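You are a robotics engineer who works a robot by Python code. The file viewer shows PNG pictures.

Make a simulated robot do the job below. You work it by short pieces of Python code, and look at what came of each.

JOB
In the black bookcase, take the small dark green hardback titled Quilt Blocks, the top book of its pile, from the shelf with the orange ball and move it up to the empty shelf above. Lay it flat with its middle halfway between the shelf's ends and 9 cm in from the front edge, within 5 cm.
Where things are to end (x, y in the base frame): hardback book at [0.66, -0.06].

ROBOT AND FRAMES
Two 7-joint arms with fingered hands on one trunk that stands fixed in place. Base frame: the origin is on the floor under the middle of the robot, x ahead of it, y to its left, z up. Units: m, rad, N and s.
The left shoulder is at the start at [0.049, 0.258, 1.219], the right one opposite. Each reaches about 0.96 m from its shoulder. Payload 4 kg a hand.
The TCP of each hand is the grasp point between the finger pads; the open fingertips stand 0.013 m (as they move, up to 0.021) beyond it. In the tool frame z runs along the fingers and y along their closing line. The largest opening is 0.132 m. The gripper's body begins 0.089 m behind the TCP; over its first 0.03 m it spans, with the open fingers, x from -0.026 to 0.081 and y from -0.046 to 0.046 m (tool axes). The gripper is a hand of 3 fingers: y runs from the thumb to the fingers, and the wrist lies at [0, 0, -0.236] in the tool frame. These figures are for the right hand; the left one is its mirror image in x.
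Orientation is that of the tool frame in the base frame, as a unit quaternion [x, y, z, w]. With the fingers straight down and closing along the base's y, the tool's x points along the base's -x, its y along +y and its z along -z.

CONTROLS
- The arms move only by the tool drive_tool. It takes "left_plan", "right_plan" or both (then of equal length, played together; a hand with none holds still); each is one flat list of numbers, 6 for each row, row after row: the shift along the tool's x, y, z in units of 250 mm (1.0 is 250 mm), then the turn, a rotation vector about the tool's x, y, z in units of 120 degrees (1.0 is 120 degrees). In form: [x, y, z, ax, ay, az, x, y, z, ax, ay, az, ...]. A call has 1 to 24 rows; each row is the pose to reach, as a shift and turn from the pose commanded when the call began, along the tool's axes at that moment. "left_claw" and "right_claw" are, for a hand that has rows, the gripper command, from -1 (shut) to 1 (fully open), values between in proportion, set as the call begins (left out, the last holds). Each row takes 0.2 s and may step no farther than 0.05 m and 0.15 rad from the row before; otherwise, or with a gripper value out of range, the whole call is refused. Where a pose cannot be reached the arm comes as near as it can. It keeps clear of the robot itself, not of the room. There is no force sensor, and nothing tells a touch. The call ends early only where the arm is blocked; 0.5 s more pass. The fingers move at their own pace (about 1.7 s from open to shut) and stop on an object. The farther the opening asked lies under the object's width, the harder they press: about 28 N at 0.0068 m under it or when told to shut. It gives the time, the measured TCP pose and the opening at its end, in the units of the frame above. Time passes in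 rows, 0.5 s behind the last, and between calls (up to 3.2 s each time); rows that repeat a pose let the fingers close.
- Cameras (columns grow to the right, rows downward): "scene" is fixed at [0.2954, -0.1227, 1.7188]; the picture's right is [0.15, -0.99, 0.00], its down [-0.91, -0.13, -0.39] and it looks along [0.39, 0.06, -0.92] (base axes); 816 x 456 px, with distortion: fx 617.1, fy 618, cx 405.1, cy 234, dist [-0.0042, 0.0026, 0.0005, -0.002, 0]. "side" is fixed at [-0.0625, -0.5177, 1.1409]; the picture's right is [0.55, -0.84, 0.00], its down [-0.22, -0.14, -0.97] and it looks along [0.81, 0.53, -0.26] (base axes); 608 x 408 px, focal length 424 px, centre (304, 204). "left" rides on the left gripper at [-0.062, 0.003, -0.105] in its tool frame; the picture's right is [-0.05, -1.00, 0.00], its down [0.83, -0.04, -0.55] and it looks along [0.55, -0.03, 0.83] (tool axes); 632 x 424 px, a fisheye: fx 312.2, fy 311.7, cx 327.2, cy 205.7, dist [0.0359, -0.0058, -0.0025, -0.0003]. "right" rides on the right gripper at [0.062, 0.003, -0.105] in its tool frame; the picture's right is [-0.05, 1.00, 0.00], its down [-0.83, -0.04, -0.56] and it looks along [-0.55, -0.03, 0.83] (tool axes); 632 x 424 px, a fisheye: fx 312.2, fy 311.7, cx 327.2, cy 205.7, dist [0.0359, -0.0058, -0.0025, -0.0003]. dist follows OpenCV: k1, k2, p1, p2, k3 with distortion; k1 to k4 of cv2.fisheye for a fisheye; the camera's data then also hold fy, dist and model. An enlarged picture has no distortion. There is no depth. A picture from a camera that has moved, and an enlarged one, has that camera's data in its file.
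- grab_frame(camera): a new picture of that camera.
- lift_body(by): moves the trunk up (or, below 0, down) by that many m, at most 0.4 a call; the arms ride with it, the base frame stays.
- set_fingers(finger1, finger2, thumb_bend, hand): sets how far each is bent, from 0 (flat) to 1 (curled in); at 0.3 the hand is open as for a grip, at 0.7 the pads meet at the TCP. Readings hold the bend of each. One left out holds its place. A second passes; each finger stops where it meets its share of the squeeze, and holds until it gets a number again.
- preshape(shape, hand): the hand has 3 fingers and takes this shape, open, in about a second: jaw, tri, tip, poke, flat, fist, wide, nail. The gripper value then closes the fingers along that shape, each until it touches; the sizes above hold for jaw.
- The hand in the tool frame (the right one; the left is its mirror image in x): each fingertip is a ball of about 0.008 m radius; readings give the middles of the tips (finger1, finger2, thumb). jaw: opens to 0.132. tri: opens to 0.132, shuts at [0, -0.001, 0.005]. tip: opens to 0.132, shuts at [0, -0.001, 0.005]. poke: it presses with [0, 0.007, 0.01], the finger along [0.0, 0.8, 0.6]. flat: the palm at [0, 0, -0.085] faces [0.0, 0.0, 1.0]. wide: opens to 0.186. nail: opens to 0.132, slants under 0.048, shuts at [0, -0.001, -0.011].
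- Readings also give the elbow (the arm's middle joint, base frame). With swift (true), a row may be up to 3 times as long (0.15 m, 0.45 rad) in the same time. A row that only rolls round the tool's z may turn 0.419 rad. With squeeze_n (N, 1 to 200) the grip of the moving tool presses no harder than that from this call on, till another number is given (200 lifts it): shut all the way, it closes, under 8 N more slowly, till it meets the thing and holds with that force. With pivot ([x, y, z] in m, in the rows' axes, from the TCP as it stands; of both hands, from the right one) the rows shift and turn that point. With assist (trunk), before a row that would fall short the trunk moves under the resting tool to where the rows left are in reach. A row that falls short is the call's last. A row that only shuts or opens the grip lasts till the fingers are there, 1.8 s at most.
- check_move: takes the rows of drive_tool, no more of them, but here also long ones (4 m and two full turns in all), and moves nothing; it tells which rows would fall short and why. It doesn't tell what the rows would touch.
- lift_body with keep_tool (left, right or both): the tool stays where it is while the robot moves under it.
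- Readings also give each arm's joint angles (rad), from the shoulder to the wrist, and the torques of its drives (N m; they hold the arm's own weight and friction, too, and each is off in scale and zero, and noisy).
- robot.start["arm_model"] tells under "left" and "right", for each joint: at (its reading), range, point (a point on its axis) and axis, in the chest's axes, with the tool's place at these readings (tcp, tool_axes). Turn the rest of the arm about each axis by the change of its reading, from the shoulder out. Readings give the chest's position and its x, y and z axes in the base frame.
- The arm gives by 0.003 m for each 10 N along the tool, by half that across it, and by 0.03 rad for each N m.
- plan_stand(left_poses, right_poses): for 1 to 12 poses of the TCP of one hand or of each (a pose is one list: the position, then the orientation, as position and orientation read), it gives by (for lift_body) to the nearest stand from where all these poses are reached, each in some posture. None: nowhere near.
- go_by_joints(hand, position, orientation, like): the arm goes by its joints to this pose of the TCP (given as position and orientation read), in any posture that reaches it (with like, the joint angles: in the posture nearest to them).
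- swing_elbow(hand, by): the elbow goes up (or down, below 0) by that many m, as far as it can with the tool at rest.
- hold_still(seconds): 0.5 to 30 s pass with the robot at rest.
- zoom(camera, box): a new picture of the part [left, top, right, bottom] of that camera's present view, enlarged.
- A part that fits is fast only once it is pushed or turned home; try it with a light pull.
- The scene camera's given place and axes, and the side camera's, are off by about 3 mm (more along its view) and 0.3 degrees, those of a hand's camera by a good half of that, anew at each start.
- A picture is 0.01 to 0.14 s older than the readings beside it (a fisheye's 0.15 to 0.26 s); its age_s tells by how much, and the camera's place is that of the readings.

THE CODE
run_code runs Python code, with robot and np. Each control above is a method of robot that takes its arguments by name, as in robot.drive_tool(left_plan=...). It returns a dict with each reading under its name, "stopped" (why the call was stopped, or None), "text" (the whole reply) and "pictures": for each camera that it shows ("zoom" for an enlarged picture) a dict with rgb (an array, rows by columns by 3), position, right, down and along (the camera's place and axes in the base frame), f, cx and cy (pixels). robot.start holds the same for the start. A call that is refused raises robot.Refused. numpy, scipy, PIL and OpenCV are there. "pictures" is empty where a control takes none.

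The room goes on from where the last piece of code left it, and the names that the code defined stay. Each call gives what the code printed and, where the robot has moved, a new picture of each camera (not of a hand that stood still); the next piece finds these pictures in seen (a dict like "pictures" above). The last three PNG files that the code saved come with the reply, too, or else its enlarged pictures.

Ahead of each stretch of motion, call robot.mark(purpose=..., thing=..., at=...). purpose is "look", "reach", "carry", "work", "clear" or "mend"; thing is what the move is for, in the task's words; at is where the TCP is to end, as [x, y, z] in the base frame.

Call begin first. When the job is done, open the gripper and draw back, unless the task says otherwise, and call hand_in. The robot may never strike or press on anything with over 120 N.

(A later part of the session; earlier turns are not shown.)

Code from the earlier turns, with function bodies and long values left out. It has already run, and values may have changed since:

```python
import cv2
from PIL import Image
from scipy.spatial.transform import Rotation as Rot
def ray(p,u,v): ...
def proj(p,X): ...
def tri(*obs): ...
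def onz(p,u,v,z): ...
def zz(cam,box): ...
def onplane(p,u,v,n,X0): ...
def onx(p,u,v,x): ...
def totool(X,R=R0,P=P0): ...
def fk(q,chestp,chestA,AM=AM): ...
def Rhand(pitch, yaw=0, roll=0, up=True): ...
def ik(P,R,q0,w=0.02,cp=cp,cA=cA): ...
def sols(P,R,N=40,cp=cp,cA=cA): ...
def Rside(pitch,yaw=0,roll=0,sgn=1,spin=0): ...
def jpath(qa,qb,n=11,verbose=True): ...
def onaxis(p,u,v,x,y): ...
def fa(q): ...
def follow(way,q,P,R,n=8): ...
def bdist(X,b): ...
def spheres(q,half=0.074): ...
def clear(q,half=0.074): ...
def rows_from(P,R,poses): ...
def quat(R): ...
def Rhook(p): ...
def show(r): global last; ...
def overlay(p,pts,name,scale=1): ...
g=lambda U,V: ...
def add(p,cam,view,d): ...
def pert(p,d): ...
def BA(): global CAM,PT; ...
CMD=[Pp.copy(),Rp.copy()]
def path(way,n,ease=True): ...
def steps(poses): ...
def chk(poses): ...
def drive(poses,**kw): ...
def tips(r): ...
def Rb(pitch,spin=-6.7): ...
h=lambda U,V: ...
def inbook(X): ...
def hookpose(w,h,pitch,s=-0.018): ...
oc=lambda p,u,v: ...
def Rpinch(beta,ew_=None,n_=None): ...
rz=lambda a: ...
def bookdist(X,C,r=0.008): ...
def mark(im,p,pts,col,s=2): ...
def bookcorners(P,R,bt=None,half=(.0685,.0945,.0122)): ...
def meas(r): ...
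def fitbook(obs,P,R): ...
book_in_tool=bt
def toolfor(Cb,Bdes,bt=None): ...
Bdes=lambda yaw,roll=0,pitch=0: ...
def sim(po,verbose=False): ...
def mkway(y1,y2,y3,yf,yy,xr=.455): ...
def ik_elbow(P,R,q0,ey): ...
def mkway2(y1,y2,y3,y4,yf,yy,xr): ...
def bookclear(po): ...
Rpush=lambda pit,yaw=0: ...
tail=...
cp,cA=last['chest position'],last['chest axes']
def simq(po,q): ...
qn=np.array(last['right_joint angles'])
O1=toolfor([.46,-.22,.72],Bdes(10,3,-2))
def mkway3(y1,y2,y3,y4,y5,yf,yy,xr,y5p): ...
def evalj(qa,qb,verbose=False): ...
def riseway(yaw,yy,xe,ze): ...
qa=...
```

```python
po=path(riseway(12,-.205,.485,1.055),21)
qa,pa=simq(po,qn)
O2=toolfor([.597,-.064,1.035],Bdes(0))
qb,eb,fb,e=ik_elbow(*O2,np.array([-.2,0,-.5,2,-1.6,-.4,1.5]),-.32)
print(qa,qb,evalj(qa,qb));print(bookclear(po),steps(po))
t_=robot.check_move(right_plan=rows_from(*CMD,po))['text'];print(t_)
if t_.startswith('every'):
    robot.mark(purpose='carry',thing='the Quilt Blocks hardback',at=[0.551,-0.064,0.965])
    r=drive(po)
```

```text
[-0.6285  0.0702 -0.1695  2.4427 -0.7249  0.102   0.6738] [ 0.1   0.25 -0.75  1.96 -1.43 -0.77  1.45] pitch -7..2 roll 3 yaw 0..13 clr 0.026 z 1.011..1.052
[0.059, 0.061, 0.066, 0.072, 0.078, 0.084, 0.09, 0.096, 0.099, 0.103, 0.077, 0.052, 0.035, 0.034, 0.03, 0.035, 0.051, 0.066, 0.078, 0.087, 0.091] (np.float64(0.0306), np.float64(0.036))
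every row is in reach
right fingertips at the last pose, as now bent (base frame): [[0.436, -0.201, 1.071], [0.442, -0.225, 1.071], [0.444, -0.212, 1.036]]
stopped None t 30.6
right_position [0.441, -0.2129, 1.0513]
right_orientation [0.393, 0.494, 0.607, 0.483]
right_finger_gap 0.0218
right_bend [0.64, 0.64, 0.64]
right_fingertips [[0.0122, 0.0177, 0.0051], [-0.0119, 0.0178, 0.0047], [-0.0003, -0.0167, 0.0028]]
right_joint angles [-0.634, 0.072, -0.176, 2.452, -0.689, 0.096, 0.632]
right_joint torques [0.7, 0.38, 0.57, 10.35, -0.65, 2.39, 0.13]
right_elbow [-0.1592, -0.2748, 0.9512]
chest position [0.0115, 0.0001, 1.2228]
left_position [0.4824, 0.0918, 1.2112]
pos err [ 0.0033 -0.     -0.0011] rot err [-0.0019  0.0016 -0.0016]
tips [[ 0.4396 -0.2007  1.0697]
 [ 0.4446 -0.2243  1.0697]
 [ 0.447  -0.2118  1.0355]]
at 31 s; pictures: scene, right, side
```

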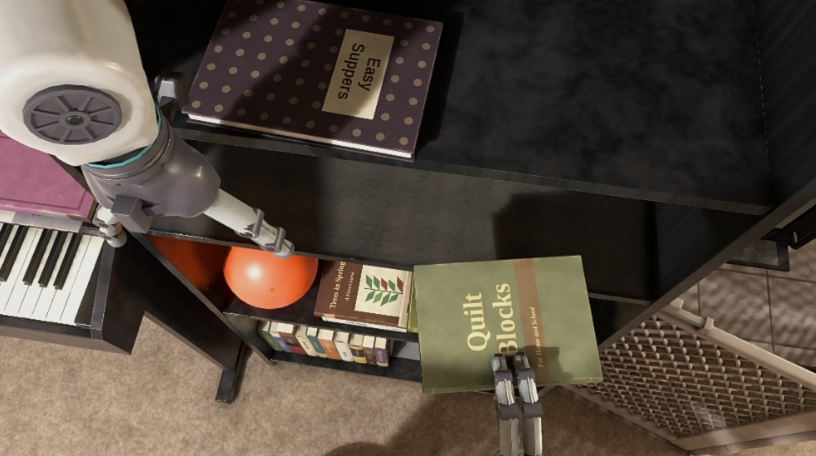

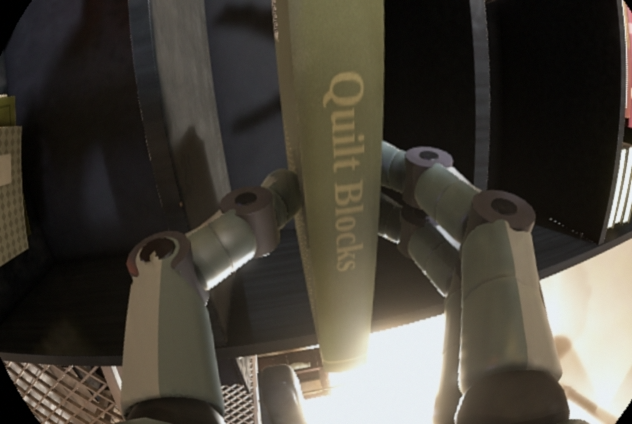

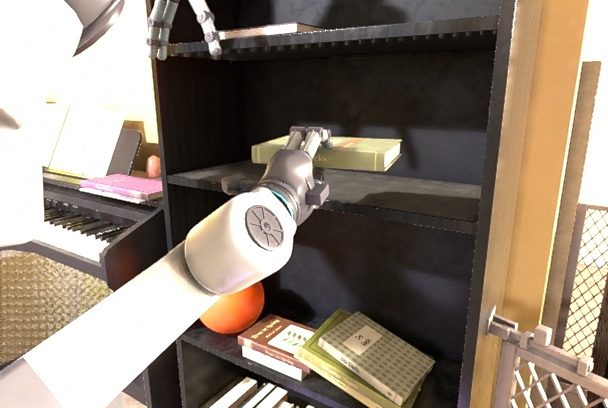

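```python
V8=seen['right'];V8c=pert(V8,CAM['right'])
K6=zz('side',[240,110,420,200]);K7=zz('scene',[400,240,620,410])
K6c=pert(K6,CAM['side']);K7c=pert(K7,CAM['scene'])
X=bookcorners(*meas(last))
overlay(K6c,X,'o8.png',1.5);overlay(K7c,X,'o9.png')
im=cv2.resize(V8['rgb'],None,fx=2,fy=2,interpolation=cv2.INTER_CUBIC);im=(255*(im/255.)**0.6).astype(np.uint8)
ys=np.linspace(-.404,-.1,12)
mark(im,V8c,[[.5725,y,.953] for y in ys],(255,0,255));mark(im,V8c,[[.5725,y,.934] for y in ys],(0,255,255));mark(im,V8c,[[.838,y,.953] for y in ys],(255,255,0))
Image.fromarray(im).save('o10.png')
```

```text
at 31 s; pictures: o8.png, o9.png, o10.png
```

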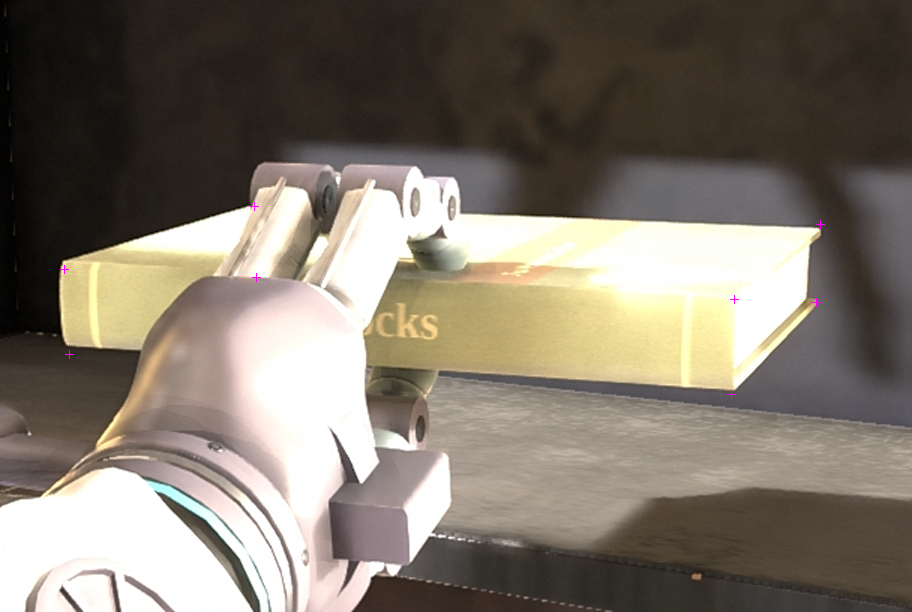

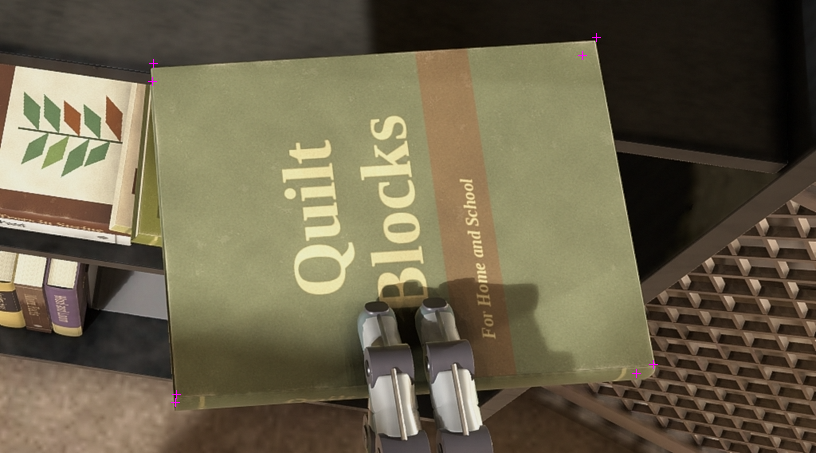

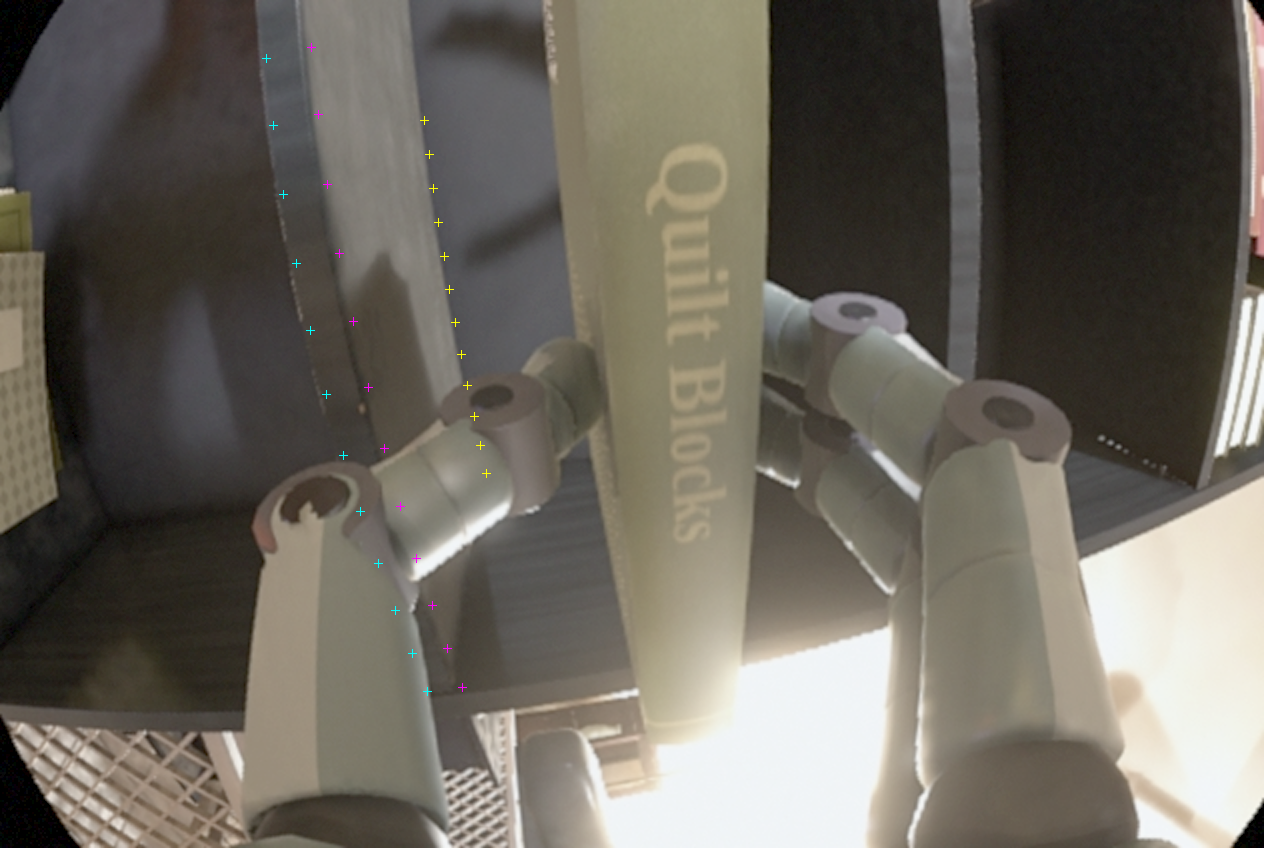

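```python
book_in_tool=fitbook([(K6c,0,*g(64,262)),(K6c,1,*g(735,297)),(K6c,3,*g(821,229)),(K6c,4,*g(66,346)),(K6c,5,*g(733,389)),(K6c,7,*g(816,301)),(K7c,0,177,395),(K7c,1,654,363),(K7c,2,151,68),(K7c,3,595,41)],*meas(last))
print(book_in_tool)
cp,cA=last['chest position'],last['chest axes']
qa=np.array(last['right_joint angles'])
O2=toolfor([.597,-.064,1.035],Bdes(0))
qb,eb,fb,e=ik_elbow(*O2,np.array([-.2,0,-.5,2,-1.6,-.4,1.5]),-.32)
print(qb,evalj(qa,qb,True))
r=robot.go_by_joints(hand='right',position=[float(v) for v in O2[0]],orientation=quat(O2[1]),like=[float(v) for v in qb])
CMD[0],CMD[1]=O2[0].copy(),O2[1].copy();show(r);print(tips(r))
```

```text
fit [-0.0001  0.001  -0.0005] [0.7887 0.1405 0.2979] [-0.2  0.5  0.1 -0.3 -0.8 -0.6  0.3  1.  -0.4  0.6 -0.5  1.6  0.1  0.3
  0.3  0.5  0.6 -1.1  0.2 -1.2 -0.   1.5 -0.2  0.   0.   0.3]
(array([-0.003 , -0.0069,  0.0467]), array([[-0.0154,  0.9999, -0.0027],
       [-0.1844, -0.0002,  0.9828],
       [ 0.9827,  0.0157,  0.1844]]))
[[ 1.363  0.193 12.07   0.092  0.436 -0.213  1.054 -0.161 -0.276  0.95 ]
 [-1.396  1.58  12.689  0.071  0.454 -0.192  1.04  -0.141 -0.281  0.936]
 [-3.814  2.534 12.882  0.053  0.471 -0.171  1.029 -0.12  -0.285  0.923]
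 [-5.808  3.053 12.595  0.039  0.486 -0.152  1.02  -0.098 -0.289  0.912]
 [-7.28   3.164 11.806  0.03   0.5   -0.134  1.014 -0.076 -0.294  0.903]
 [-8.127  2.921 10.531  0.025  0.512 -0.118  1.011 -0.053 -0.298  0.896]
 [-8.243  2.407  8.827  0.025  0.523 -0.103  1.01  -0.029 -0.303  0.89 ]
 [-7.537  1.729  6.794  0.03   0.533 -0.091  1.012 -0.006 -0.307  0.886]
 [-5.941  1.011  4.562  0.039  0.54  -0.08   1.017  0.018 -0.312  0.884]
 [-3.42   0.379  2.278  0.052  0.546 -0.07   1.024  0.042 -0.316  0.883]
 [ 0.029 -0.053  0.084  0.069  0.55  -0.062  1.034  0.065 -0.321  0.885]]
[ 0.1   0.25 -0.74  1.95 -1.46 -0.76  1.48] pitch -8..1 roll 3 yaw 0..13 clr 0.025 z 1.010..1.054
Traceback (most recent call last):
  File "code44", line 9, in <module>
    r=robot.go_by_joints(hand='right',position=[float(v) for v in O2[0]],orientation=quat(O2[1]),like=[float(v) for v in qb])
Refused: it found no way there; nothing moved
at 31 s; pictures: scene, side
```

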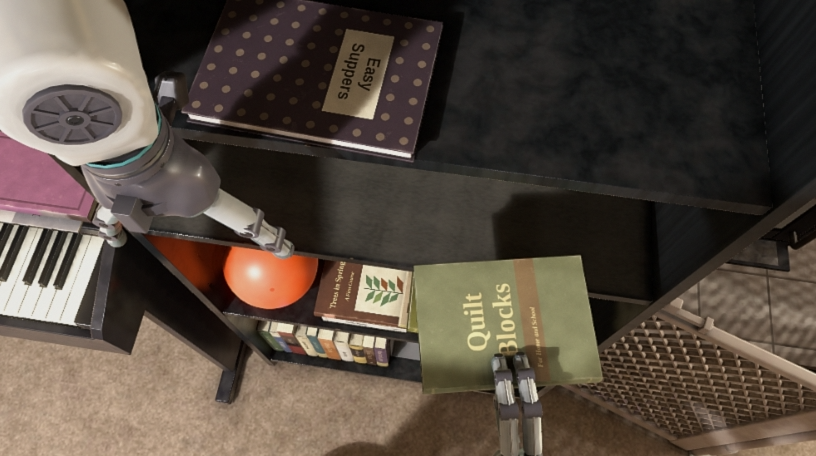

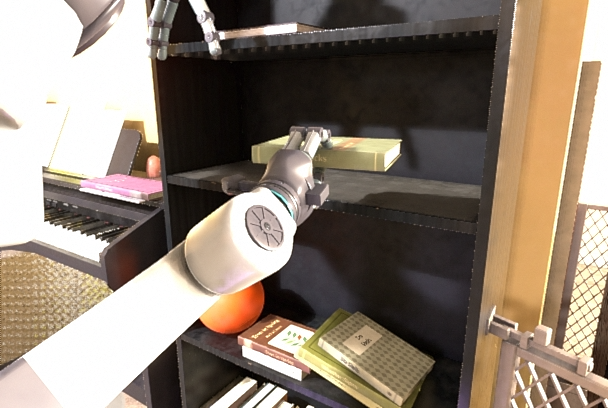

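```python
def simv(po,q,verbose=False):
    ey=[];mq=0
    for P_,R_ in po:
        q2,e,er,pts=ik(P_,R_,q,cp=cp,cA=cA);mq=max(mq,np.abs(q2-q).max());q=q2;ey.append(pts[3][1])
        if verbose: print(P_.round(3),q.round(2),pts[3].round(2),fa(q).round(2))
    return q.round(2),'max elbow y',round(max(ey),3),'end',round(ey[-1],3),'max dq',round(mq,2)
jp=[fk(qa+(qb-qa)*s,cp,cA)[:2] for s in np.linspace(0,1,13)[1:]]
off=CMD[0]-fk(qa,cp,cA)[0]
jp=[(p+off*(1-s),Rot.from_matrix(R).as_matrix()) for (p,R),s in zip(jp,np.linspace(0,1,13)[1:])]
print(simv(jp,qa,True));print(robot.check_move(right_plan=rows_from(*CMD,jp))['text'])
for pit,y1,y2 in [(0,20,10),(10,12,0),(10,25,10),(20,12,0),(20,25,5),(-10,20,5)]:
    way=[toolfor([.54,-.17,1.05],Bdes(y1,0,pit)),toolfor([.59,-.09,1.03],Bdes(y2,0,pit)),toolfor([.597,-.064,.99],Bdes(0))]
    po=path(way,14)
    print(pit,y1,y2,simv(po,qa),min(bookclear(po)),robot.check_move(right_plan=rows_from(*CMD,po))['text'].split('\n')[0][:130])
```

```text
[ 0.453 -0.195  1.041] [-0.57  0.09 -0.23  2.41 -0.7   0.01  0.64] [-0.14 -0.28  0.94] [ 0.22 -0.2   0.96]
[ 0.467 -0.178  1.031] [-0.51  0.09 -0.28  2.38 -0.7  -0.06  0.64] [-0.13 -0.28  0.93] [ 0.23 -0.18  0.96]
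[ 0.48  -0.162  1.023] [-0.45  0.08 -0.33  2.34 -0.71 -0.13  0.64] [-0.11 -0.28  0.92] [ 0.24 -0.16  0.96]
[ 0.492 -0.146  1.017] [-0.4   0.06 -0.38  2.31 -0.73 -0.18  0.63] [-0.1  -0.27  0.91] [ 0.25 -0.14  0.96]
[ 0.503 -0.131  1.012] [-0.36  0.02 -0.41  2.27 -0.75 -0.22  0.62] [-0.08 -0.25  0.9 ] [ 0.26 -0.13  0.96]
[ 0.513 -0.118  1.01 ] [-0.33 -0.04 -0.43  2.23 -0.79 -0.25  0.6 ] [-0.07 -0.23  0.9 ] [ 0.27 -0.11  0.97]
[ 0.522 -0.106  1.009] [-0.32 -0.11 -0.44  2.19 -0.84 -0.25  0.58] [-0.07 -0.21  0.9 ] [ 0.28 -0.09  0.97]
[ 0.53  -0.095  1.01 ] [-0.31 -0.2  -0.44  2.14 -0.91 -0.22  0.57] [-0.06 -0.18  0.91] [ 0.29 -0.07  0.97]
[ 0.537 -0.085  1.014] [-0.32 -0.32 -0.43  2.1  -0.99 -0.16  0.54] [-0.06 -0.14  0.92] [ 0.3  -0.05  0.97]
[ 0.543 -0.076  1.019] [-0.33 -0.4  -0.35  2.03 -1.45 -0.04  0.95] [-0.06 -0.11  0.93] [ 0.31 -0.06  0.94]
[ 0.547 -0.069  1.025] [-0.21 -0.17 -0.42  1.99 -1.71 -0.26  1.39] [-0.03 -0.19  0.89] [ 0.32 -0.07  0.93]
[ 0.55  -0.062  1.034] [-0.14 -0.1  -0.46  1.95 -1.81 -0.36  1.53] [-0.01 -0.21  0.89] [ 0.33 -0.06  0.93]
(array([-0.14, -0.1 , -0.46,  1.95, -1.81, -0.36,  1.53]), 'max elbow y', np.float64(-0.115), 'end', np.float64(-0.209), 'max dq', np.float64(0.46))
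every row is in reach
right fingertips at the last pose, as now bent (base frame): [[0.552, -0.05, 1.052], [0.552, -0.074, 1.052], [0.556, -0.062, 1.017]]
0 20 10 (array([-0.14,  0.03, -0.49,  2.21,  1.89,  0.46, -2.11]), 'max elbow y', np.float64(-0.113), 'end', np.float64(-0.254), 'max dq', np.float64(1.51)) 0.024 right hand would fall short: row 10, 11, 12, 13, 14 (row 10: the arm would meet the robot's body; short by 0.02 m and 0.052 rad; a
10 12 0 (array([-0.06,  0.1 , -0.56,  1.86, -1.79, -0.55,  1.7 ]), 'max elbow y', np.float64(-0.178), 'end', np.float64(-0.275), 'max dq', np.float64(0.34)) 0.024 every row is in reach
10 25 10 (array([-0.03,  0.15, -0.6 ,  1.86, -1.73, -0.61,  1.69]), 'max elbow y', np.float64(-0.254), 'end', np.float64(-0.289), 'max dq', np.float64(0.34)) 0.024 every row is in reach
20 12 0 (array([ 0.73,  0.61, -1.48,  1.87, -1.13, -1.35,  1.81]), 'max elbow y', np.float64(-0.299), 'end', np.float64(-0.425), 'max dq', np.float64(0.71)) 0.024 right hand would fall short: row 3, 4, 5 (row 3: joint 4 at its end (1 is at the shoulder); short by 0.004 m and 0.035 rad; anothe
20 25 5 (array([ 0.31,  0.46, -1.  ,  1.86, -1.39, -1.01,  1.69]), 'max elbow y', np.float64(-0.319), 'end', np.float64(-0.384), 'max dq', np.float64(0.35)) 0.024 every row is in reach
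-10 20 5 (array([-0.21, -0.09, -0.42,  2.21,  1.91,  0.33, -2.21]), 'max elbow y', np.float64(-0.112), 'end', np.float64(-0.215), 'max dq', np.float64(0.85)) 0.024 right hand would fall short: row 7, 9, 10, 11, 12, 13, 14 (row 7: the arm would meet the robot's body; short by 0.007 m and 0.017
at 31 s; pictures: scene, side
```

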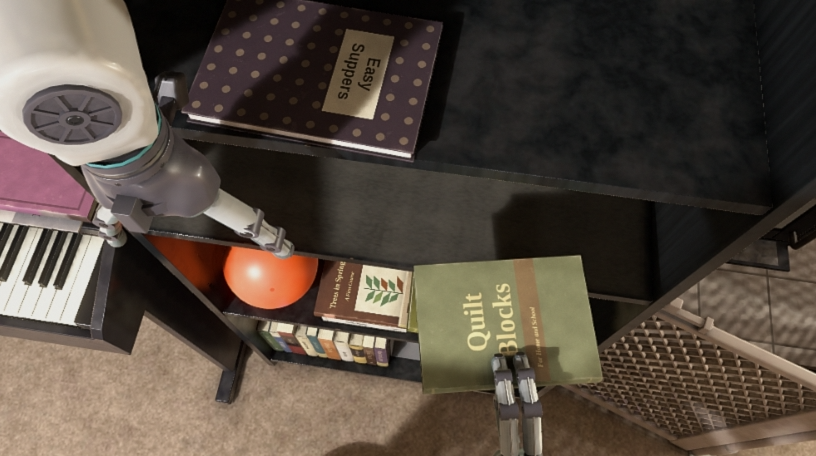

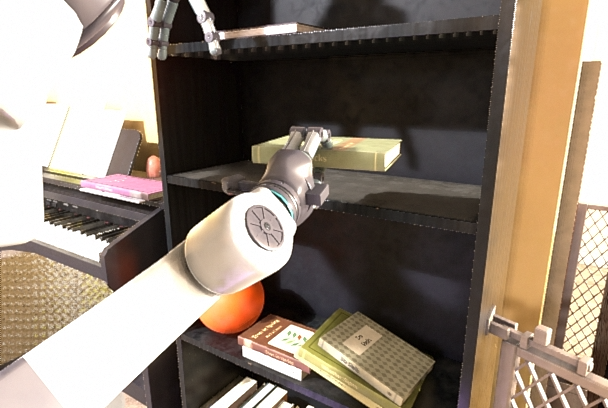

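```python
way=[toolfor([.545,-.165,1.048],Bdes(18,0,12)),toolfor([.592,-.09,1.02],Bdes(8,0,13)),toolfor([.597,-.064,.985],Bdes(0))]
po=path(way,16)
print(simv(po,qa,True),bookclear(po),steps(po))
t1=robot.check_move(right_plan=rows_from(*CMD,po))['text'];print(t1)
tail=[toolfor([.597,-.064,.963],Bdes(0)),(np.array([.505,-.064,.963]),Rpush(0)),(np.array([.51,-.064,.935]),Rpush(12)),(np.array([.575,-.064,.935]),Rpush(12)),(np.array([.47,-.1,.95]),Rpush(12,10))]
t2=robot.check_move(right_plan=rows_from(*CMD,po+tail))['text'];print(t2)
if t1.startswith('every') and t2.startswith('every') and min(bookclear(po))>0.015:
    r=drive(po)
```

```text
[ 0.443 -0.211  1.053] [-0.6   0.13 -0.18  2.45 -0.67  0.04  0.66] [-0.15 -0.3   0.94] [ 0.21 -0.22  0.97]
[ 0.454 -0.207  1.054] [-0.55  0.25 -0.2   2.47 -0.64 -0.08  0.7 ] [-0.13 -0.34  0.94] [ 0.22 -0.22  0.98]
[ 0.47  -0.199  1.055] [-0.46  0.4  -0.23  2.48 -0.56 -0.24  0.73] [-0.1  -0.38  0.94] [ 0.23 -0.22  1.  ]
[ 0.486 -0.189  1.056] [-0.36  0.5  -0.29  2.48 -0.48 -0.38  0.74] [-0.06 -0.41  0.94] [ 0.25 -0.22  1.01]
[ 0.5   -0.178  1.056] [-0.27  0.53 -0.34  2.47 -0.44 -0.46  0.74] [-0.04 -0.42  0.93] [ 0.26 -0.21  1.02]
[ 0.512 -0.163  1.054] [-0.19  0.49 -0.4   2.43 -0.46 -0.51  0.73] [-0.02 -0.41  0.92] [ 0.27 -0.19  1.02]
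[ 0.524 -0.145  1.05 ] [-0.13  0.41 -0.47  2.38 -0.52 -0.56  0.71] [-0.   -0.38  0.9 ] [ 0.28 -0.16  1.02]
[ 0.534 -0.125  1.044] [-0.09  0.3  -0.53  2.32 -0.62 -0.6   0.71] [ 0.01 -0.34  0.89] [ 0.29 -0.13  1.01]
[ 0.542 -0.108  1.036] [-0.08  0.2  -0.56  2.25 -0.73 -0.61  0.72] [ 0.01 -0.31  0.88] [ 0.3  -0.11  1.  ]
[ 0.546 -0.094  1.029] [-0.08  0.12 -0.58  2.19 -0.84 -0.6   0.75] [ 0.01 -0.28  0.88] [ 0.3  -0.08  0.99]
[ 0.547 -0.084  1.02 ] [-0.11  0.04 -0.57  2.13 -0.98 -0.55  0.83] [-0.   -0.26  0.88] [ 0.31 -0.07  0.98]
[ 0.549 -0.075  1.009] [-0.14 -0.01 -0.54  2.04 -1.24 -0.45  1.04] [-0.01 -0.24  0.88] [ 0.31 -0.06  0.95]
[ 0.549 -0.068  0.999] [-0.1   0.05 -0.55  1.96 -1.5  -0.48  1.36] [-0.   -0.26  0.88] [ 0.32 -0.07  0.91]
[ 0.55  -0.065  0.991] [-0.06  0.11 -0.57  1.9  -1.64 -0.54  1.56] [ 0.01 -0.28  0.88] [ 0.32 -0.07  0.89]
[ 0.55  -0.063  0.986] [-0.04  0.14 -0.59  1.86 -1.72 -0.59  1.66] [ 0.02 -0.29  0.88] [ 0.33 -0.07  0.88]
[ 0.55  -0.062  0.983] [-0.03  0.15 -0.6   1.85 -1.75 -0.61  1.71] [ 0.02 -0.29  0.88] [ 0.33 -0.07  0.88]
(array([-0.03,  0.15, -0.6 ,  1.85, -1.75, -0.61,  1.71]), 'max elbow y', np.float64(-0.238), 'end', np.float64(-0.29), 'max dq', np.float64(0.32)) [0.088, 0.084, 0.077, 0.071, 0.068, 0.066, 0.061, 0.054, 0.046, 0.038, 0.032, 0.027, 0.023, 0.021, 0.02, 0.019] (np.float64(0.0229), np.float64(0.076))
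every row is in reach
right fingertips at the last pose, as now bent (base frame): [[0.551, -0.05, 1.002], [0.552, -0.074, 1.002], [0.556, -0.062, 0.967]]
every row is in reach
right fingertips at the last pose, as now bent (base frame): [[0.476, -0.087, 0.967], [0.481, -0.111, 0.967], [0.469, -0.1, 0.933]]
stopped None t 34.5
right_position [0.5512, -0.0619, 0.9841]
right_orientation [0.447, 0.457, 0.547, 0.541]
right_finger_gap 0.0214
right_bend [0.64, 0.64, 0.64]
right_fingertips [[0.0122, 0.0177, 0.0051], [-0.0117, 0.017, 0.0055], [-0.0003, -0.0167, 0.0028]]
right_joint angles [-0.079, 0.087, -0.545, 1.862, -1.833, -0.536, 1.728]
right_joint torques [6.59, -2.42, 0.26, 10.4, -0.55, -0.31, 0.09]
right_elbow [0.0091, -0.2729, 0.8798]
chest position [0.0123, 0.0001, 1.2227]
left_position [0.4824, 0.0923, 1.2111]
pos err [ 0.0014 -0.0001  0.0009] rot err [-0.0028  0.0013  0.0001]
tips [[ 0.5528 -0.0496  1.0024]
 [ 0.5537 -0.0735  1.0019]
 [ 0.557  -0.0622  0.9682]]
at 34 s; pictures: scene, right, side
```

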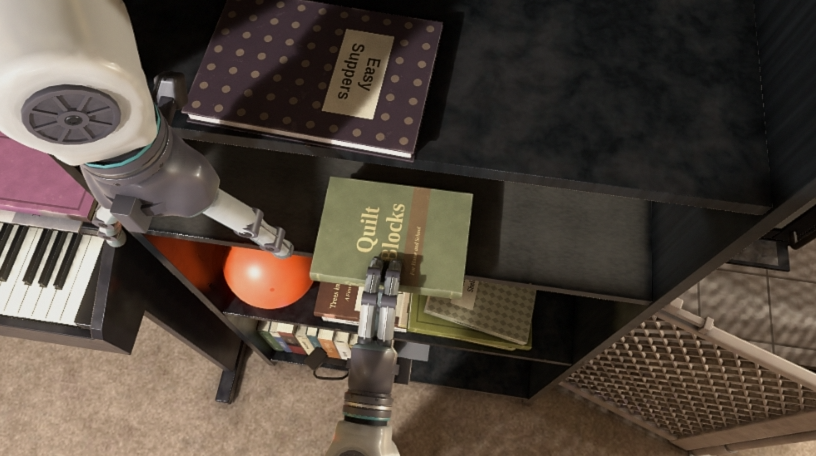

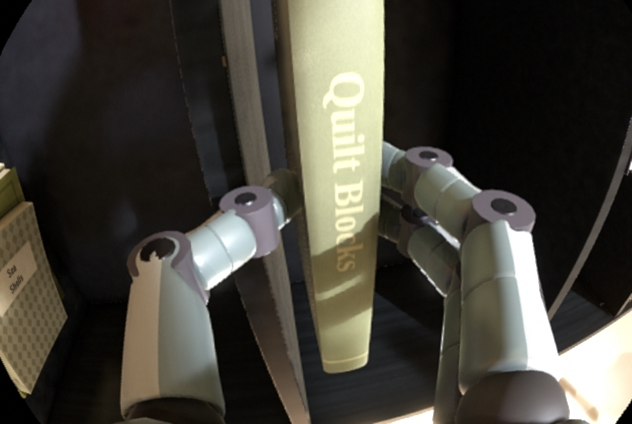

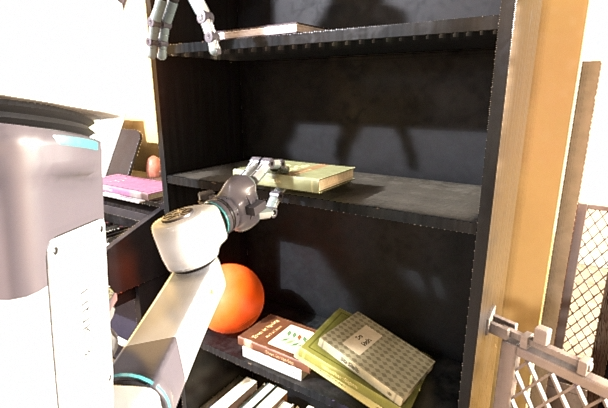

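```python
V9=seen['right'];V9c=pert(V9,CAM['right'])
K8=zz('side',[240,140,380,230]);K9=zz('scene',[290,160,500,320])
K8c=pert(K8,CAM['side']);K9c=pert(K9,CAM['scene'])
X=bookcorners(*meas(last))
ys=np.linspace(-.404,.1,22)
E_=[[.5725,y,.951] for y in ys]
overlay(K8c,list(X)+E_,'o8.png',1.5);overlay(K9c,list(X)+E_,'o9.png')
im=cv2.resize(V9['rgb'],None,fx=2,fy=2,interpolation=cv2.INTER_CUBIC);im=(255*(im/255.)**0.5).astype(np.uint8)
ys=np.linspace(-.404,0.0,22)
mark(im,V9c,[[.5725,y,.951] for y in ys],(255,0,255));mark(im,V9c,[[.5725,y,.932] for y in ys],(0,255,255));mark(im,V9c,[[.838,y,.951] for y in ys],(255,255,0))
Image.fromarray(im).save('o10.png');print(X)
```

```text
[[ 0.5299  0.0304  0.9979]
 [ 0.53   -0.1586  0.9984]
 [ 0.6669  0.0304  0.9977]
 [ 0.667  -0.1586  0.9983]
 [ 0.5299  0.0304  0.9735]
 [ 0.5299 -0.1586  0.974 ]
 [ 0.6669  0.0304  0.9733]
 [ 0.6669 -0.1586  0.9739]]
at 34 s; pictures: o8.png, o9.png, o10.png
```

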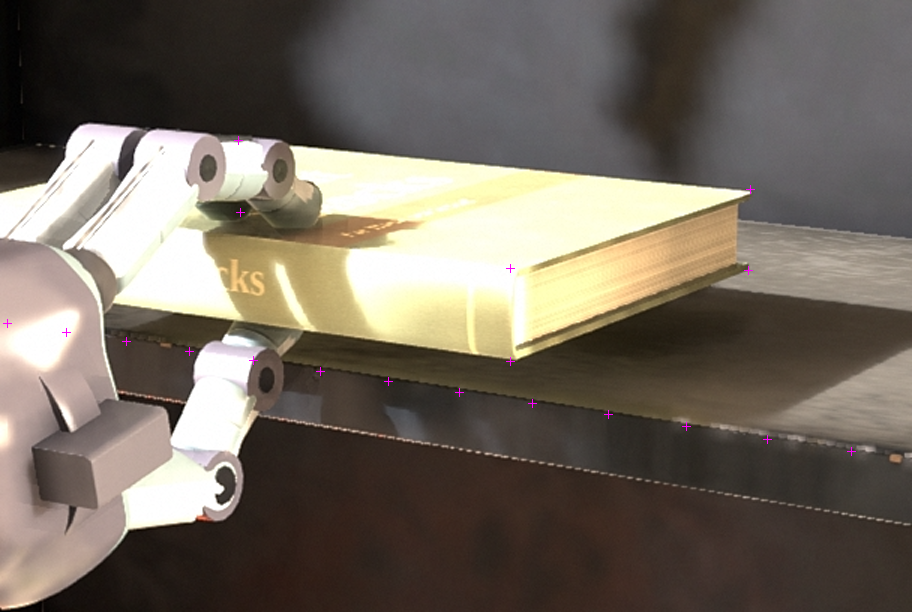

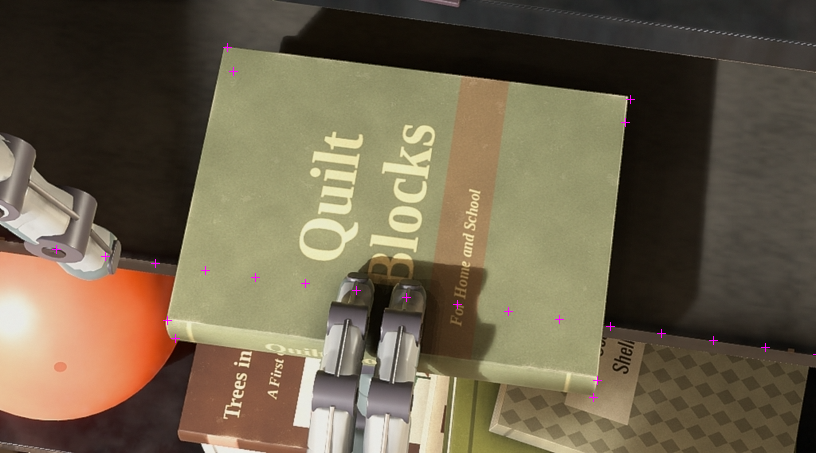

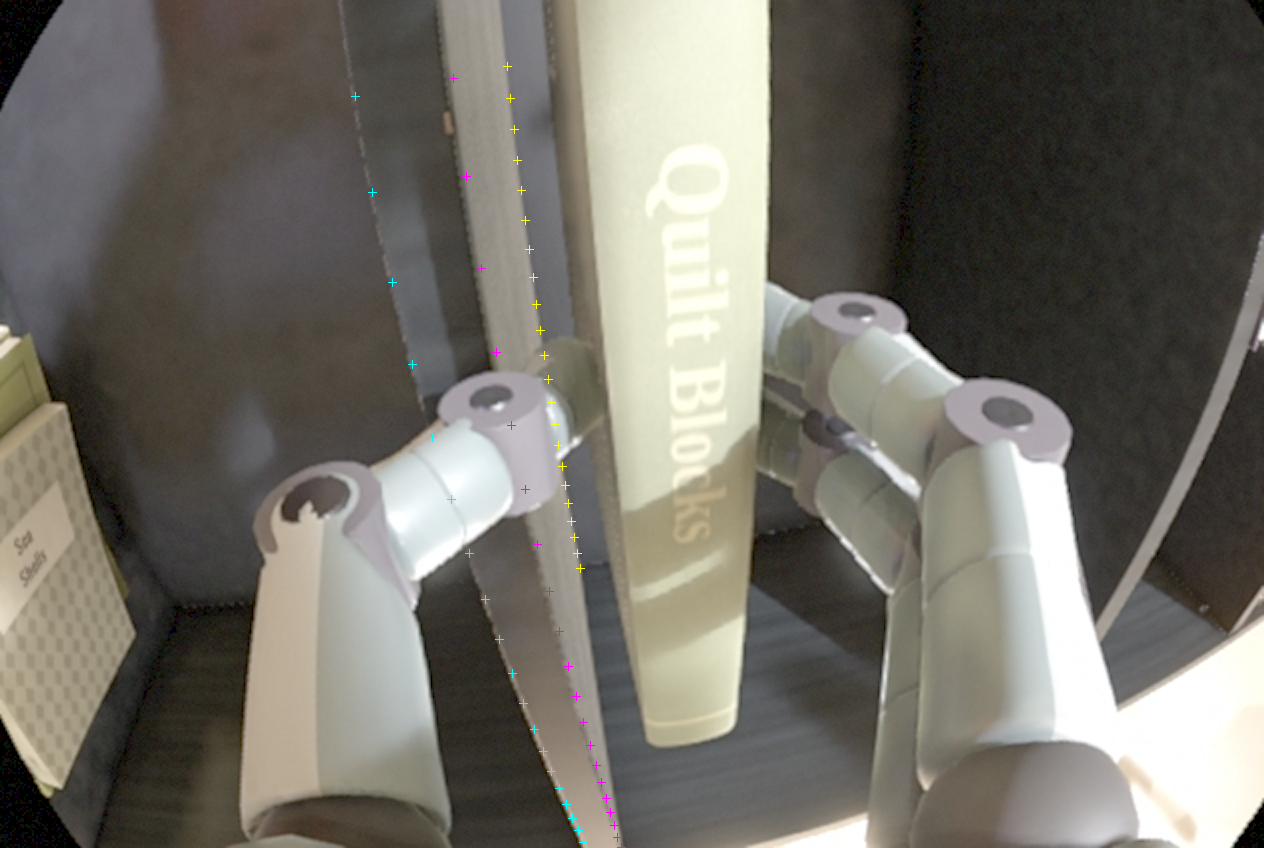

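```python
po=path([(CMD[0]+np.array([0,0,-0.0232]),CMD[1])],6)
r=drive(po)
print(bookcorners(*meas(r)))
K10=zz('side',[240,140,380,230])
```

```text
stopped None t 35.8
right_position [0.5521, -0.0613, 0.9615]
right_orientation [0.447, 0.456, 0.548, 0.541]
right_finger_gap 0.0211
right_bend [0.64, 0.65, 0.64]
right_fingertips [[0.0121, 0.0168, 0.005], [-0.0117, 0.017, 0.0055], [-0.0003, -0.0167, 0.0028]]
right_joint angles [-0.058, 0.129, -0.565, 1.81, -1.871, -0.581, 1.82]
right_joint torques [6.37, -1.49, 0.19, 8.87, -0.46, -0.47, 0.17]
right_elbow [0.0151, -0.2853, 0.8827]
chest position [0.0122, -0.0, 1.2227]
left_position [0.4824, 0.0922, 1.2112]
pos err [0.0023 0.0005 0.0015] rot err [-0.0008 -0.0007  0.0003]
tips [[ 0.5537 -0.0491  0.9789]
 [ 0.5545 -0.0729  0.9793]
 [ 0.5579 -0.0616  0.9456]]
[[ 0.5308  0.031   0.9755]
 [ 0.5309 -0.158   0.9756]
 [ 0.6678  0.031   0.9756]
 [ 0.6679 -0.158   0.9757]
 [ 0.5308  0.031   0.9511]
 [ 0.5309 -0.158   0.9512]
 [ 0.6678  0.031   0.9512]
 [ 0.6679 -0.158   0.9513]]
at 36 s; pictures: scene, right, side, 117_zoom.png
```

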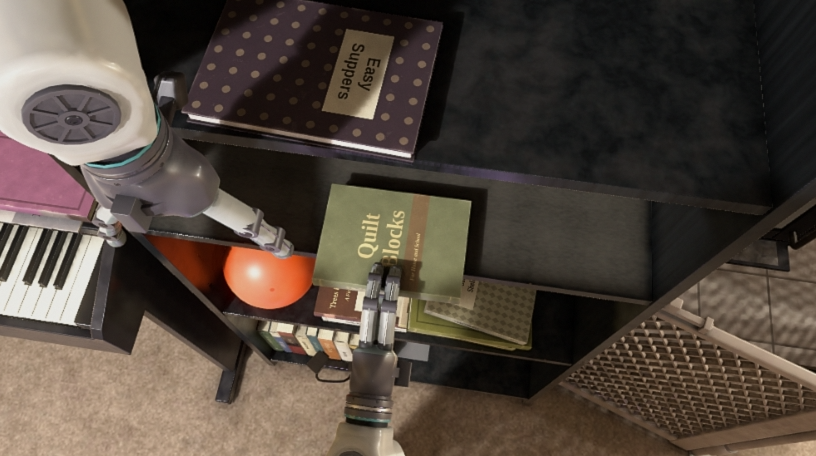

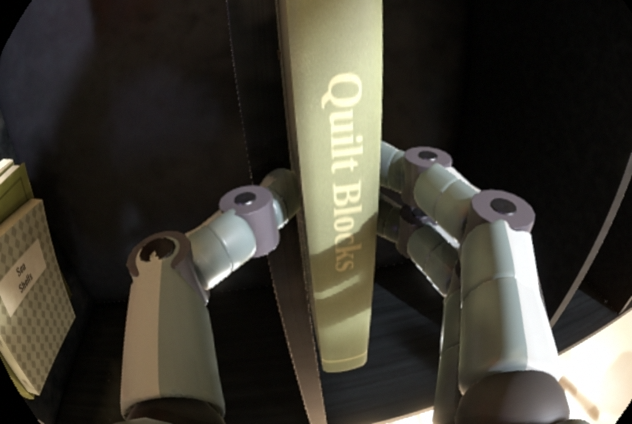

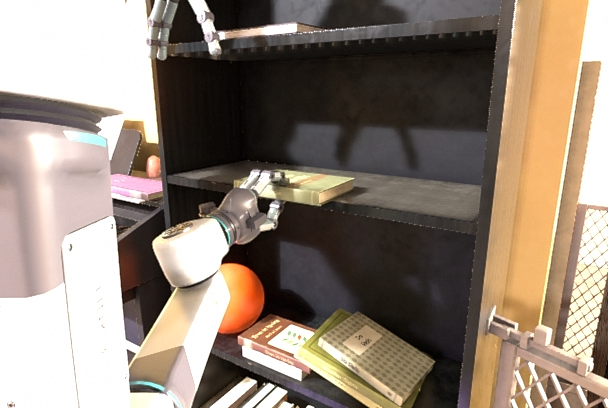

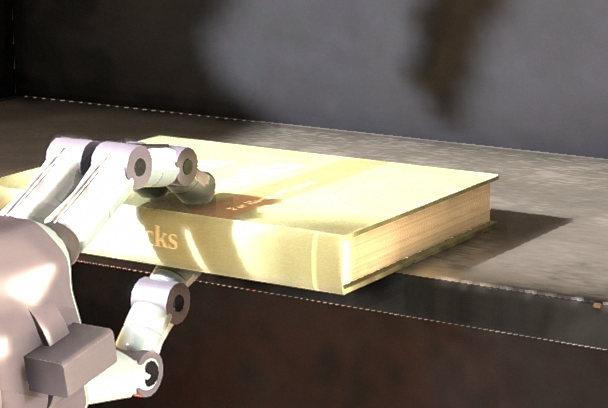

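```python
Rq=Rpush(4)
ftip=np.array([0,0.043,0.005])
def pushpose(x,y=-0.0635,z=0.964): return (np.array([x,y,z])-Rq@ftip,Rq)
hold=[(CMD[0].copy(),CMD[1]),(CMD[0]+np.array([-0.0005,0,0]),CMD[1])]
way=[(CMD[0]+np.array([-0.036,0,-0.001]),Rpush(-7)),pushpose(0.509,z=0.982),pushpose(0.511)]
po=hold+path(way,10)
for P_,R_ in po: print((P_+R_@ftip).round(3),(P_+R_@np.array([0,-.043,.004])).round(3))
t1=robot.check_move(right_plan=rows_from(*CMD,po+[pushpose(.5845)]))['text'];print(t1,steps(po))
if t1.startswith('every'):
    robot.mark(purpose='reach',thing='the spine of the Quilt Blocks hardback',at=[float(v) for v in po[-1][0]])
    r=drive(po,right_claw=0.06)
```

```text
[ 0.547 -0.062  1.003] [ 0.562 -0.062  0.918]
[ 0.546 -0.062  1.003] [ 0.561 -0.062  0.918]
[ 0.54  -0.062  1.003] [ 0.555 -0.062  0.918]
[ 0.527 -0.062  1.003] [ 0.539 -0.062  0.918]
[ 0.515 -0.062  1.002] [ 0.526 -0.062  0.917]
[ 0.511 -0.062  1.001] [ 0.518 -0.062  0.916]
[ 0.51  -0.062  0.998] [ 0.512 -0.062  0.912]
[ 0.509 -0.063  0.992] [ 0.506 -0.063  0.906]
[ 0.509 -0.063  0.985] [ 0.502 -0.063  0.9  ]
[ 0.509 -0.064  0.977] [ 0.502 -0.064  0.891]
[ 0.51  -0.064  0.968] [ 0.503 -0.064  0.882]
[ 0.511 -0.064  0.964] [ 0.504 -0.064  0.878]
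every row is in reach
right fingertips at the last pose, as now bent (base frame): [[0.583, -0.052, 0.938], [0.583, -0.076, 0.938], [0.578, -0.064, 0.904]] (np.float64(0.0145), np.float64(0.06))
stopped None t 40.8
right_position [0.5023, -0.0633, 0.9216]
right_orientation [0.516, 0.517, 0.484, 0.481]
right_finger_gap 0.069
right_bend [0.49, 0.49, 0.49]
right_fingertips [[0.0116, 0.0427, 0.0049], [-0.0115, 0.0428, 0.0058], [0.0009, -0.0436, 0.0037]]
right_joint angles [-0.232, 0.096, -0.623, 1.951, -1.529, -0.618, 1.412]
right_joint torques [2.57, -1.68, -0.65, 8.47, -0.53, 0.32, 0.17]
right_elbow [-0.0453, -0.272, 0.8933]
chest position [0.0128, 0.0003, 1.2235]
left_position [0.4823, 0.0924, 1.2112]
pos err [-0.0007  0.0002  0.0001] rot err [ 0.0021 -0.0018  0.0039]
tips [[ 0.51   -0.0518  0.9639]
 [ 0.511  -0.0749  0.9639]
 [ 0.503  -0.0623  0.8779]]
at 41 s; pictures: scene, right, side
```

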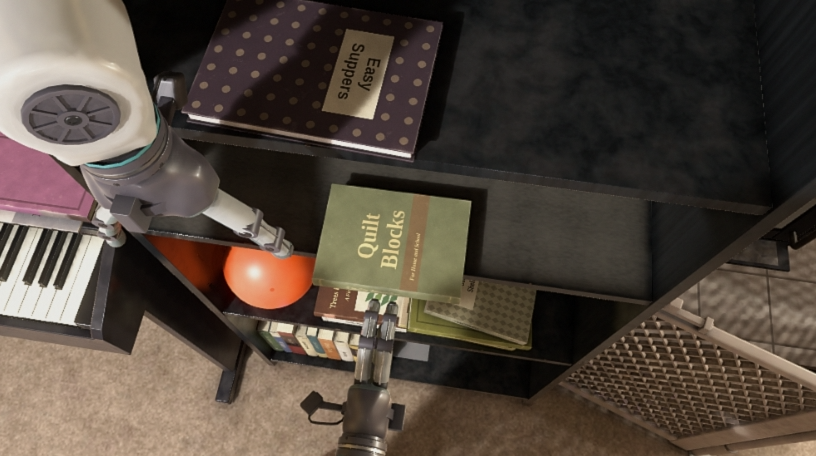

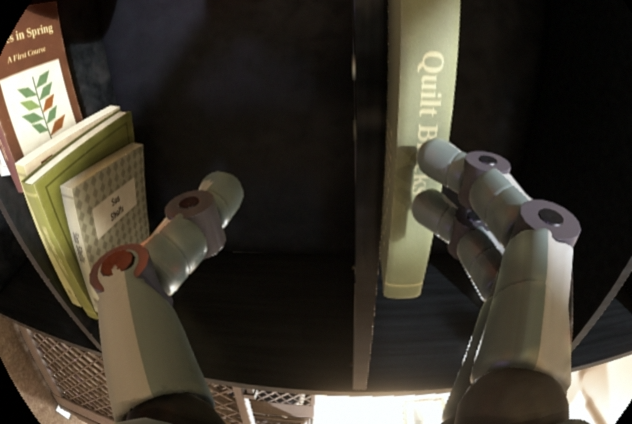

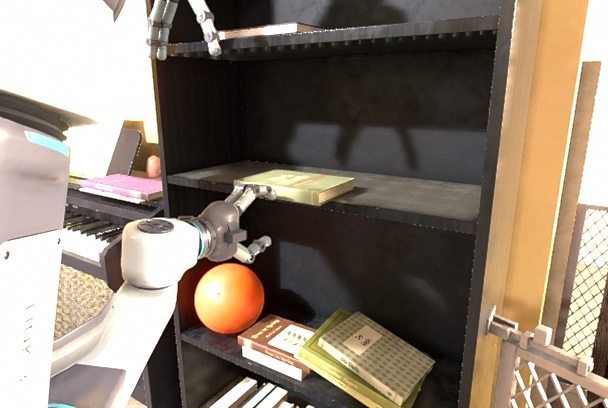

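```python
tp=pushpose(0.5845)
po=path([tp],11)
robot.mark(purpose='work',thing='the Quilt Blocks hardback',at=[float(v) for v in tp[0]])
r=drive(po)
K11=zz('scene',[290,140,500,300]);K12=zz('side',[240,140,400,230])
```

```text
stopped None t 43.3
right_position [0.5759, -0.0622, 0.9217]
right_orientation [0.516, 0.516, 0.484, 0.483]
right_finger_gap 0.0696
right_bend [0.49, 0.49, 0.49]
right_fingertips [[0.0116, 0.0427, 0.0049], [-0.0119, 0.0437, 0.0051], [0.0009, -0.0436, 0.0037]]
right_joint angles [-0.056, 0.016, -0.562, 1.798, -1.414, -0.565, 1.333]
right_joint torques [5.55, -2.7, 0.05, 8.0, -0.41, 0.42, 0.21]
right_elbow [0.0149, -0.2471, 0.8805]
chest position [0.013, 0.0004, 1.2235]
left_position [0.4819, 0.0913, 1.2114]
pos err [-0.0006  0.0013  0.0002] rot err [ 0.001  -0.0048  0.001 ]
tips [[ 0.5836 -0.0506  0.964 ]
 [ 0.5838 -0.0741  0.965 ]
 [ 0.5768 -0.0613  0.878 ]]
at 43 s; pictures: scene, right, side, 123_zoom.png, 124_zoom.png
```

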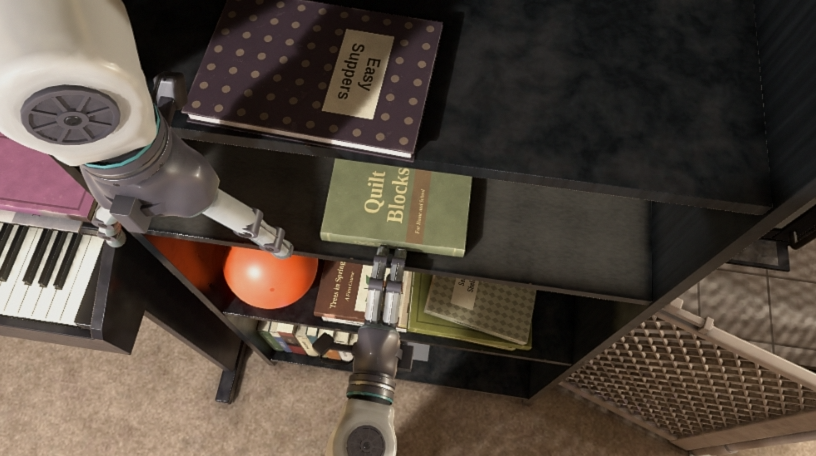

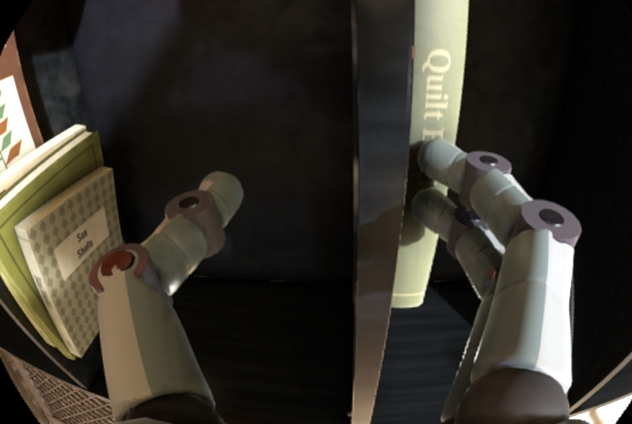

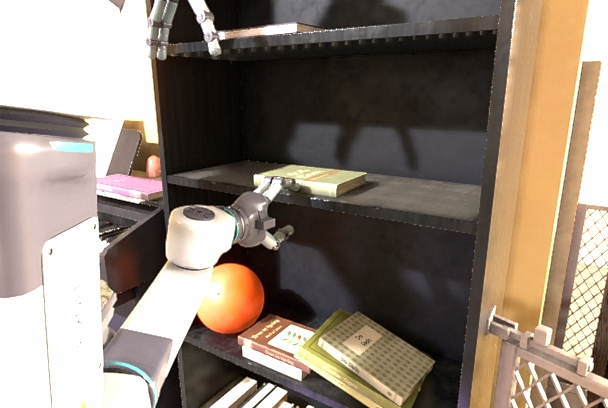

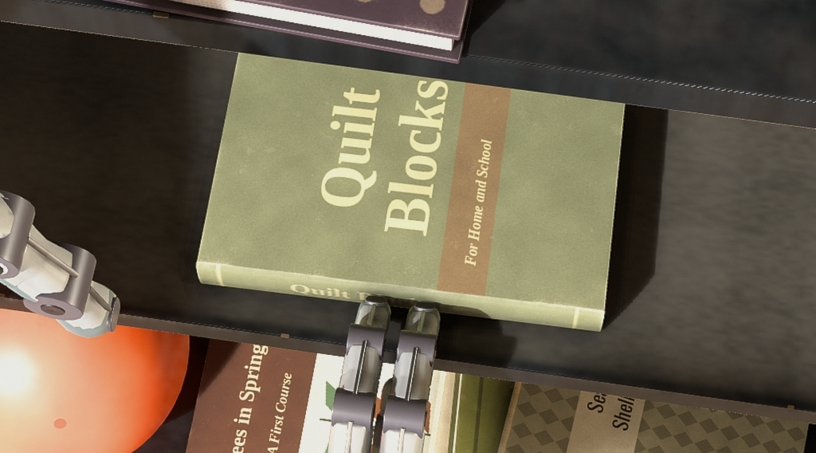

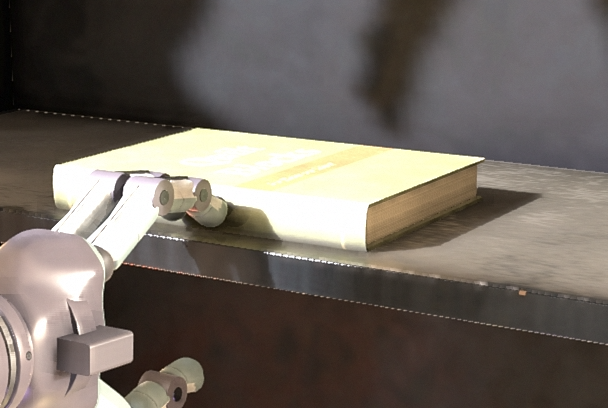

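```python
K11c=pert(K11,CAM['scene']);K12c=pert(K12,CAM['side'])
a_=onz(K11c,197,262,.9755);b_=onz(K11c,605,312,.9755)
print(a_,b_,tri((K11c,197,262),(K12c,55,165)),tri((K11c,605,312),(K12c,370,205)))
e_=(a_-b_)/np.linalg.norm(a_-b_);mid=(a_+b_)/2+np.cross(e_,[0,0,1.])*.0685
print('middle',mid,'in from edge',mid[0]-.5725,'shelf middle y',(0.277-0.404)/2)
if np.hypot(mid[0]-.66,mid[1]+.06)<0.015:
    end=(np.array([.45,-.125,.925]),Rpush(4,12))
    po=[(CMD[0]+np.array([-.012,0,0]),CMD[1])]
    sv=[CMD[0].copy(),CMD[1].copy()];CMD[0],CMD[1]=po[0]
    po+=path([(sv[0]+np.array([-.06,-.015,0]),Rpush(4,4)),end],8);CMD[0],CMD[1]=sv
    t1=robot.check_move(right_plan=rows_from(*CMD,po))['text'];print(t1,steps(po))
    if t1.startswith('every'):
        robot.mark(purpose='clear',thing='the Quilt Blocks hardback',at=[float(v) for v in end[0]])
        r=drive(po,right_claw=1)
```

```text
[0.5945 0.033  0.9755] [ 0.5972 -0.1568  0.9755] (array([0.5942, 0.0331, 0.976 ]), [0.0002, 0.0002]) (array([ 0.5977, -0.1573,  0.975 ]), [0.0006, 0.0006])
middle [ 0.6643 -0.0609  0.9755] in from edge 0.09183230965988498 shelf middle y -0.0635
every row is in reach
right fingertips at the last pose, as now bent (base frame): [[0.455, -0.112, 0.967], [0.46, -0.135, 0.967], [0.451, -0.125, 0.881]] (np.float64(0.0208), np.float64(0.036))
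stopped None t 45.5
right_position [0.4483, -0.1247, 0.9243]
right_orientation [0.461, 0.568, 0.53, 0.43]
right_finger_gap 0.1319
right_bend [0.3, 0.3, 0.3]
right_fingertips [[0.0115, 0.074, 0.0045], [-0.0121, 0.0741, 0.0043], [-0.0004, -0.0748, 0.0041]]
right_joint angles [-0.44, 0.407, -0.456, 2.175, -1.492, -0.384, 1.588]
right_joint torques [1.16, 1.43, 1.41, 8.07, -0.35, -0.05, 0.2]
right_elbow [-0.0937, -0.3809, 0.9354]
chest position [0.0118, 0.0004, 1.2225]
left_position [0.482, 0.0907, 1.2111]
pos err [-0.0017  0.0003 -0.0007] rot err [ 0.0003 -0.0004 -0.002 ]
tips [[ 0.4553 -0.1115  0.9978]
 [ 0.46   -0.1346  0.9979]
 [ 0.4473 -0.1253  0.8494]]
at 45 s; pictures: scene, right, side
```

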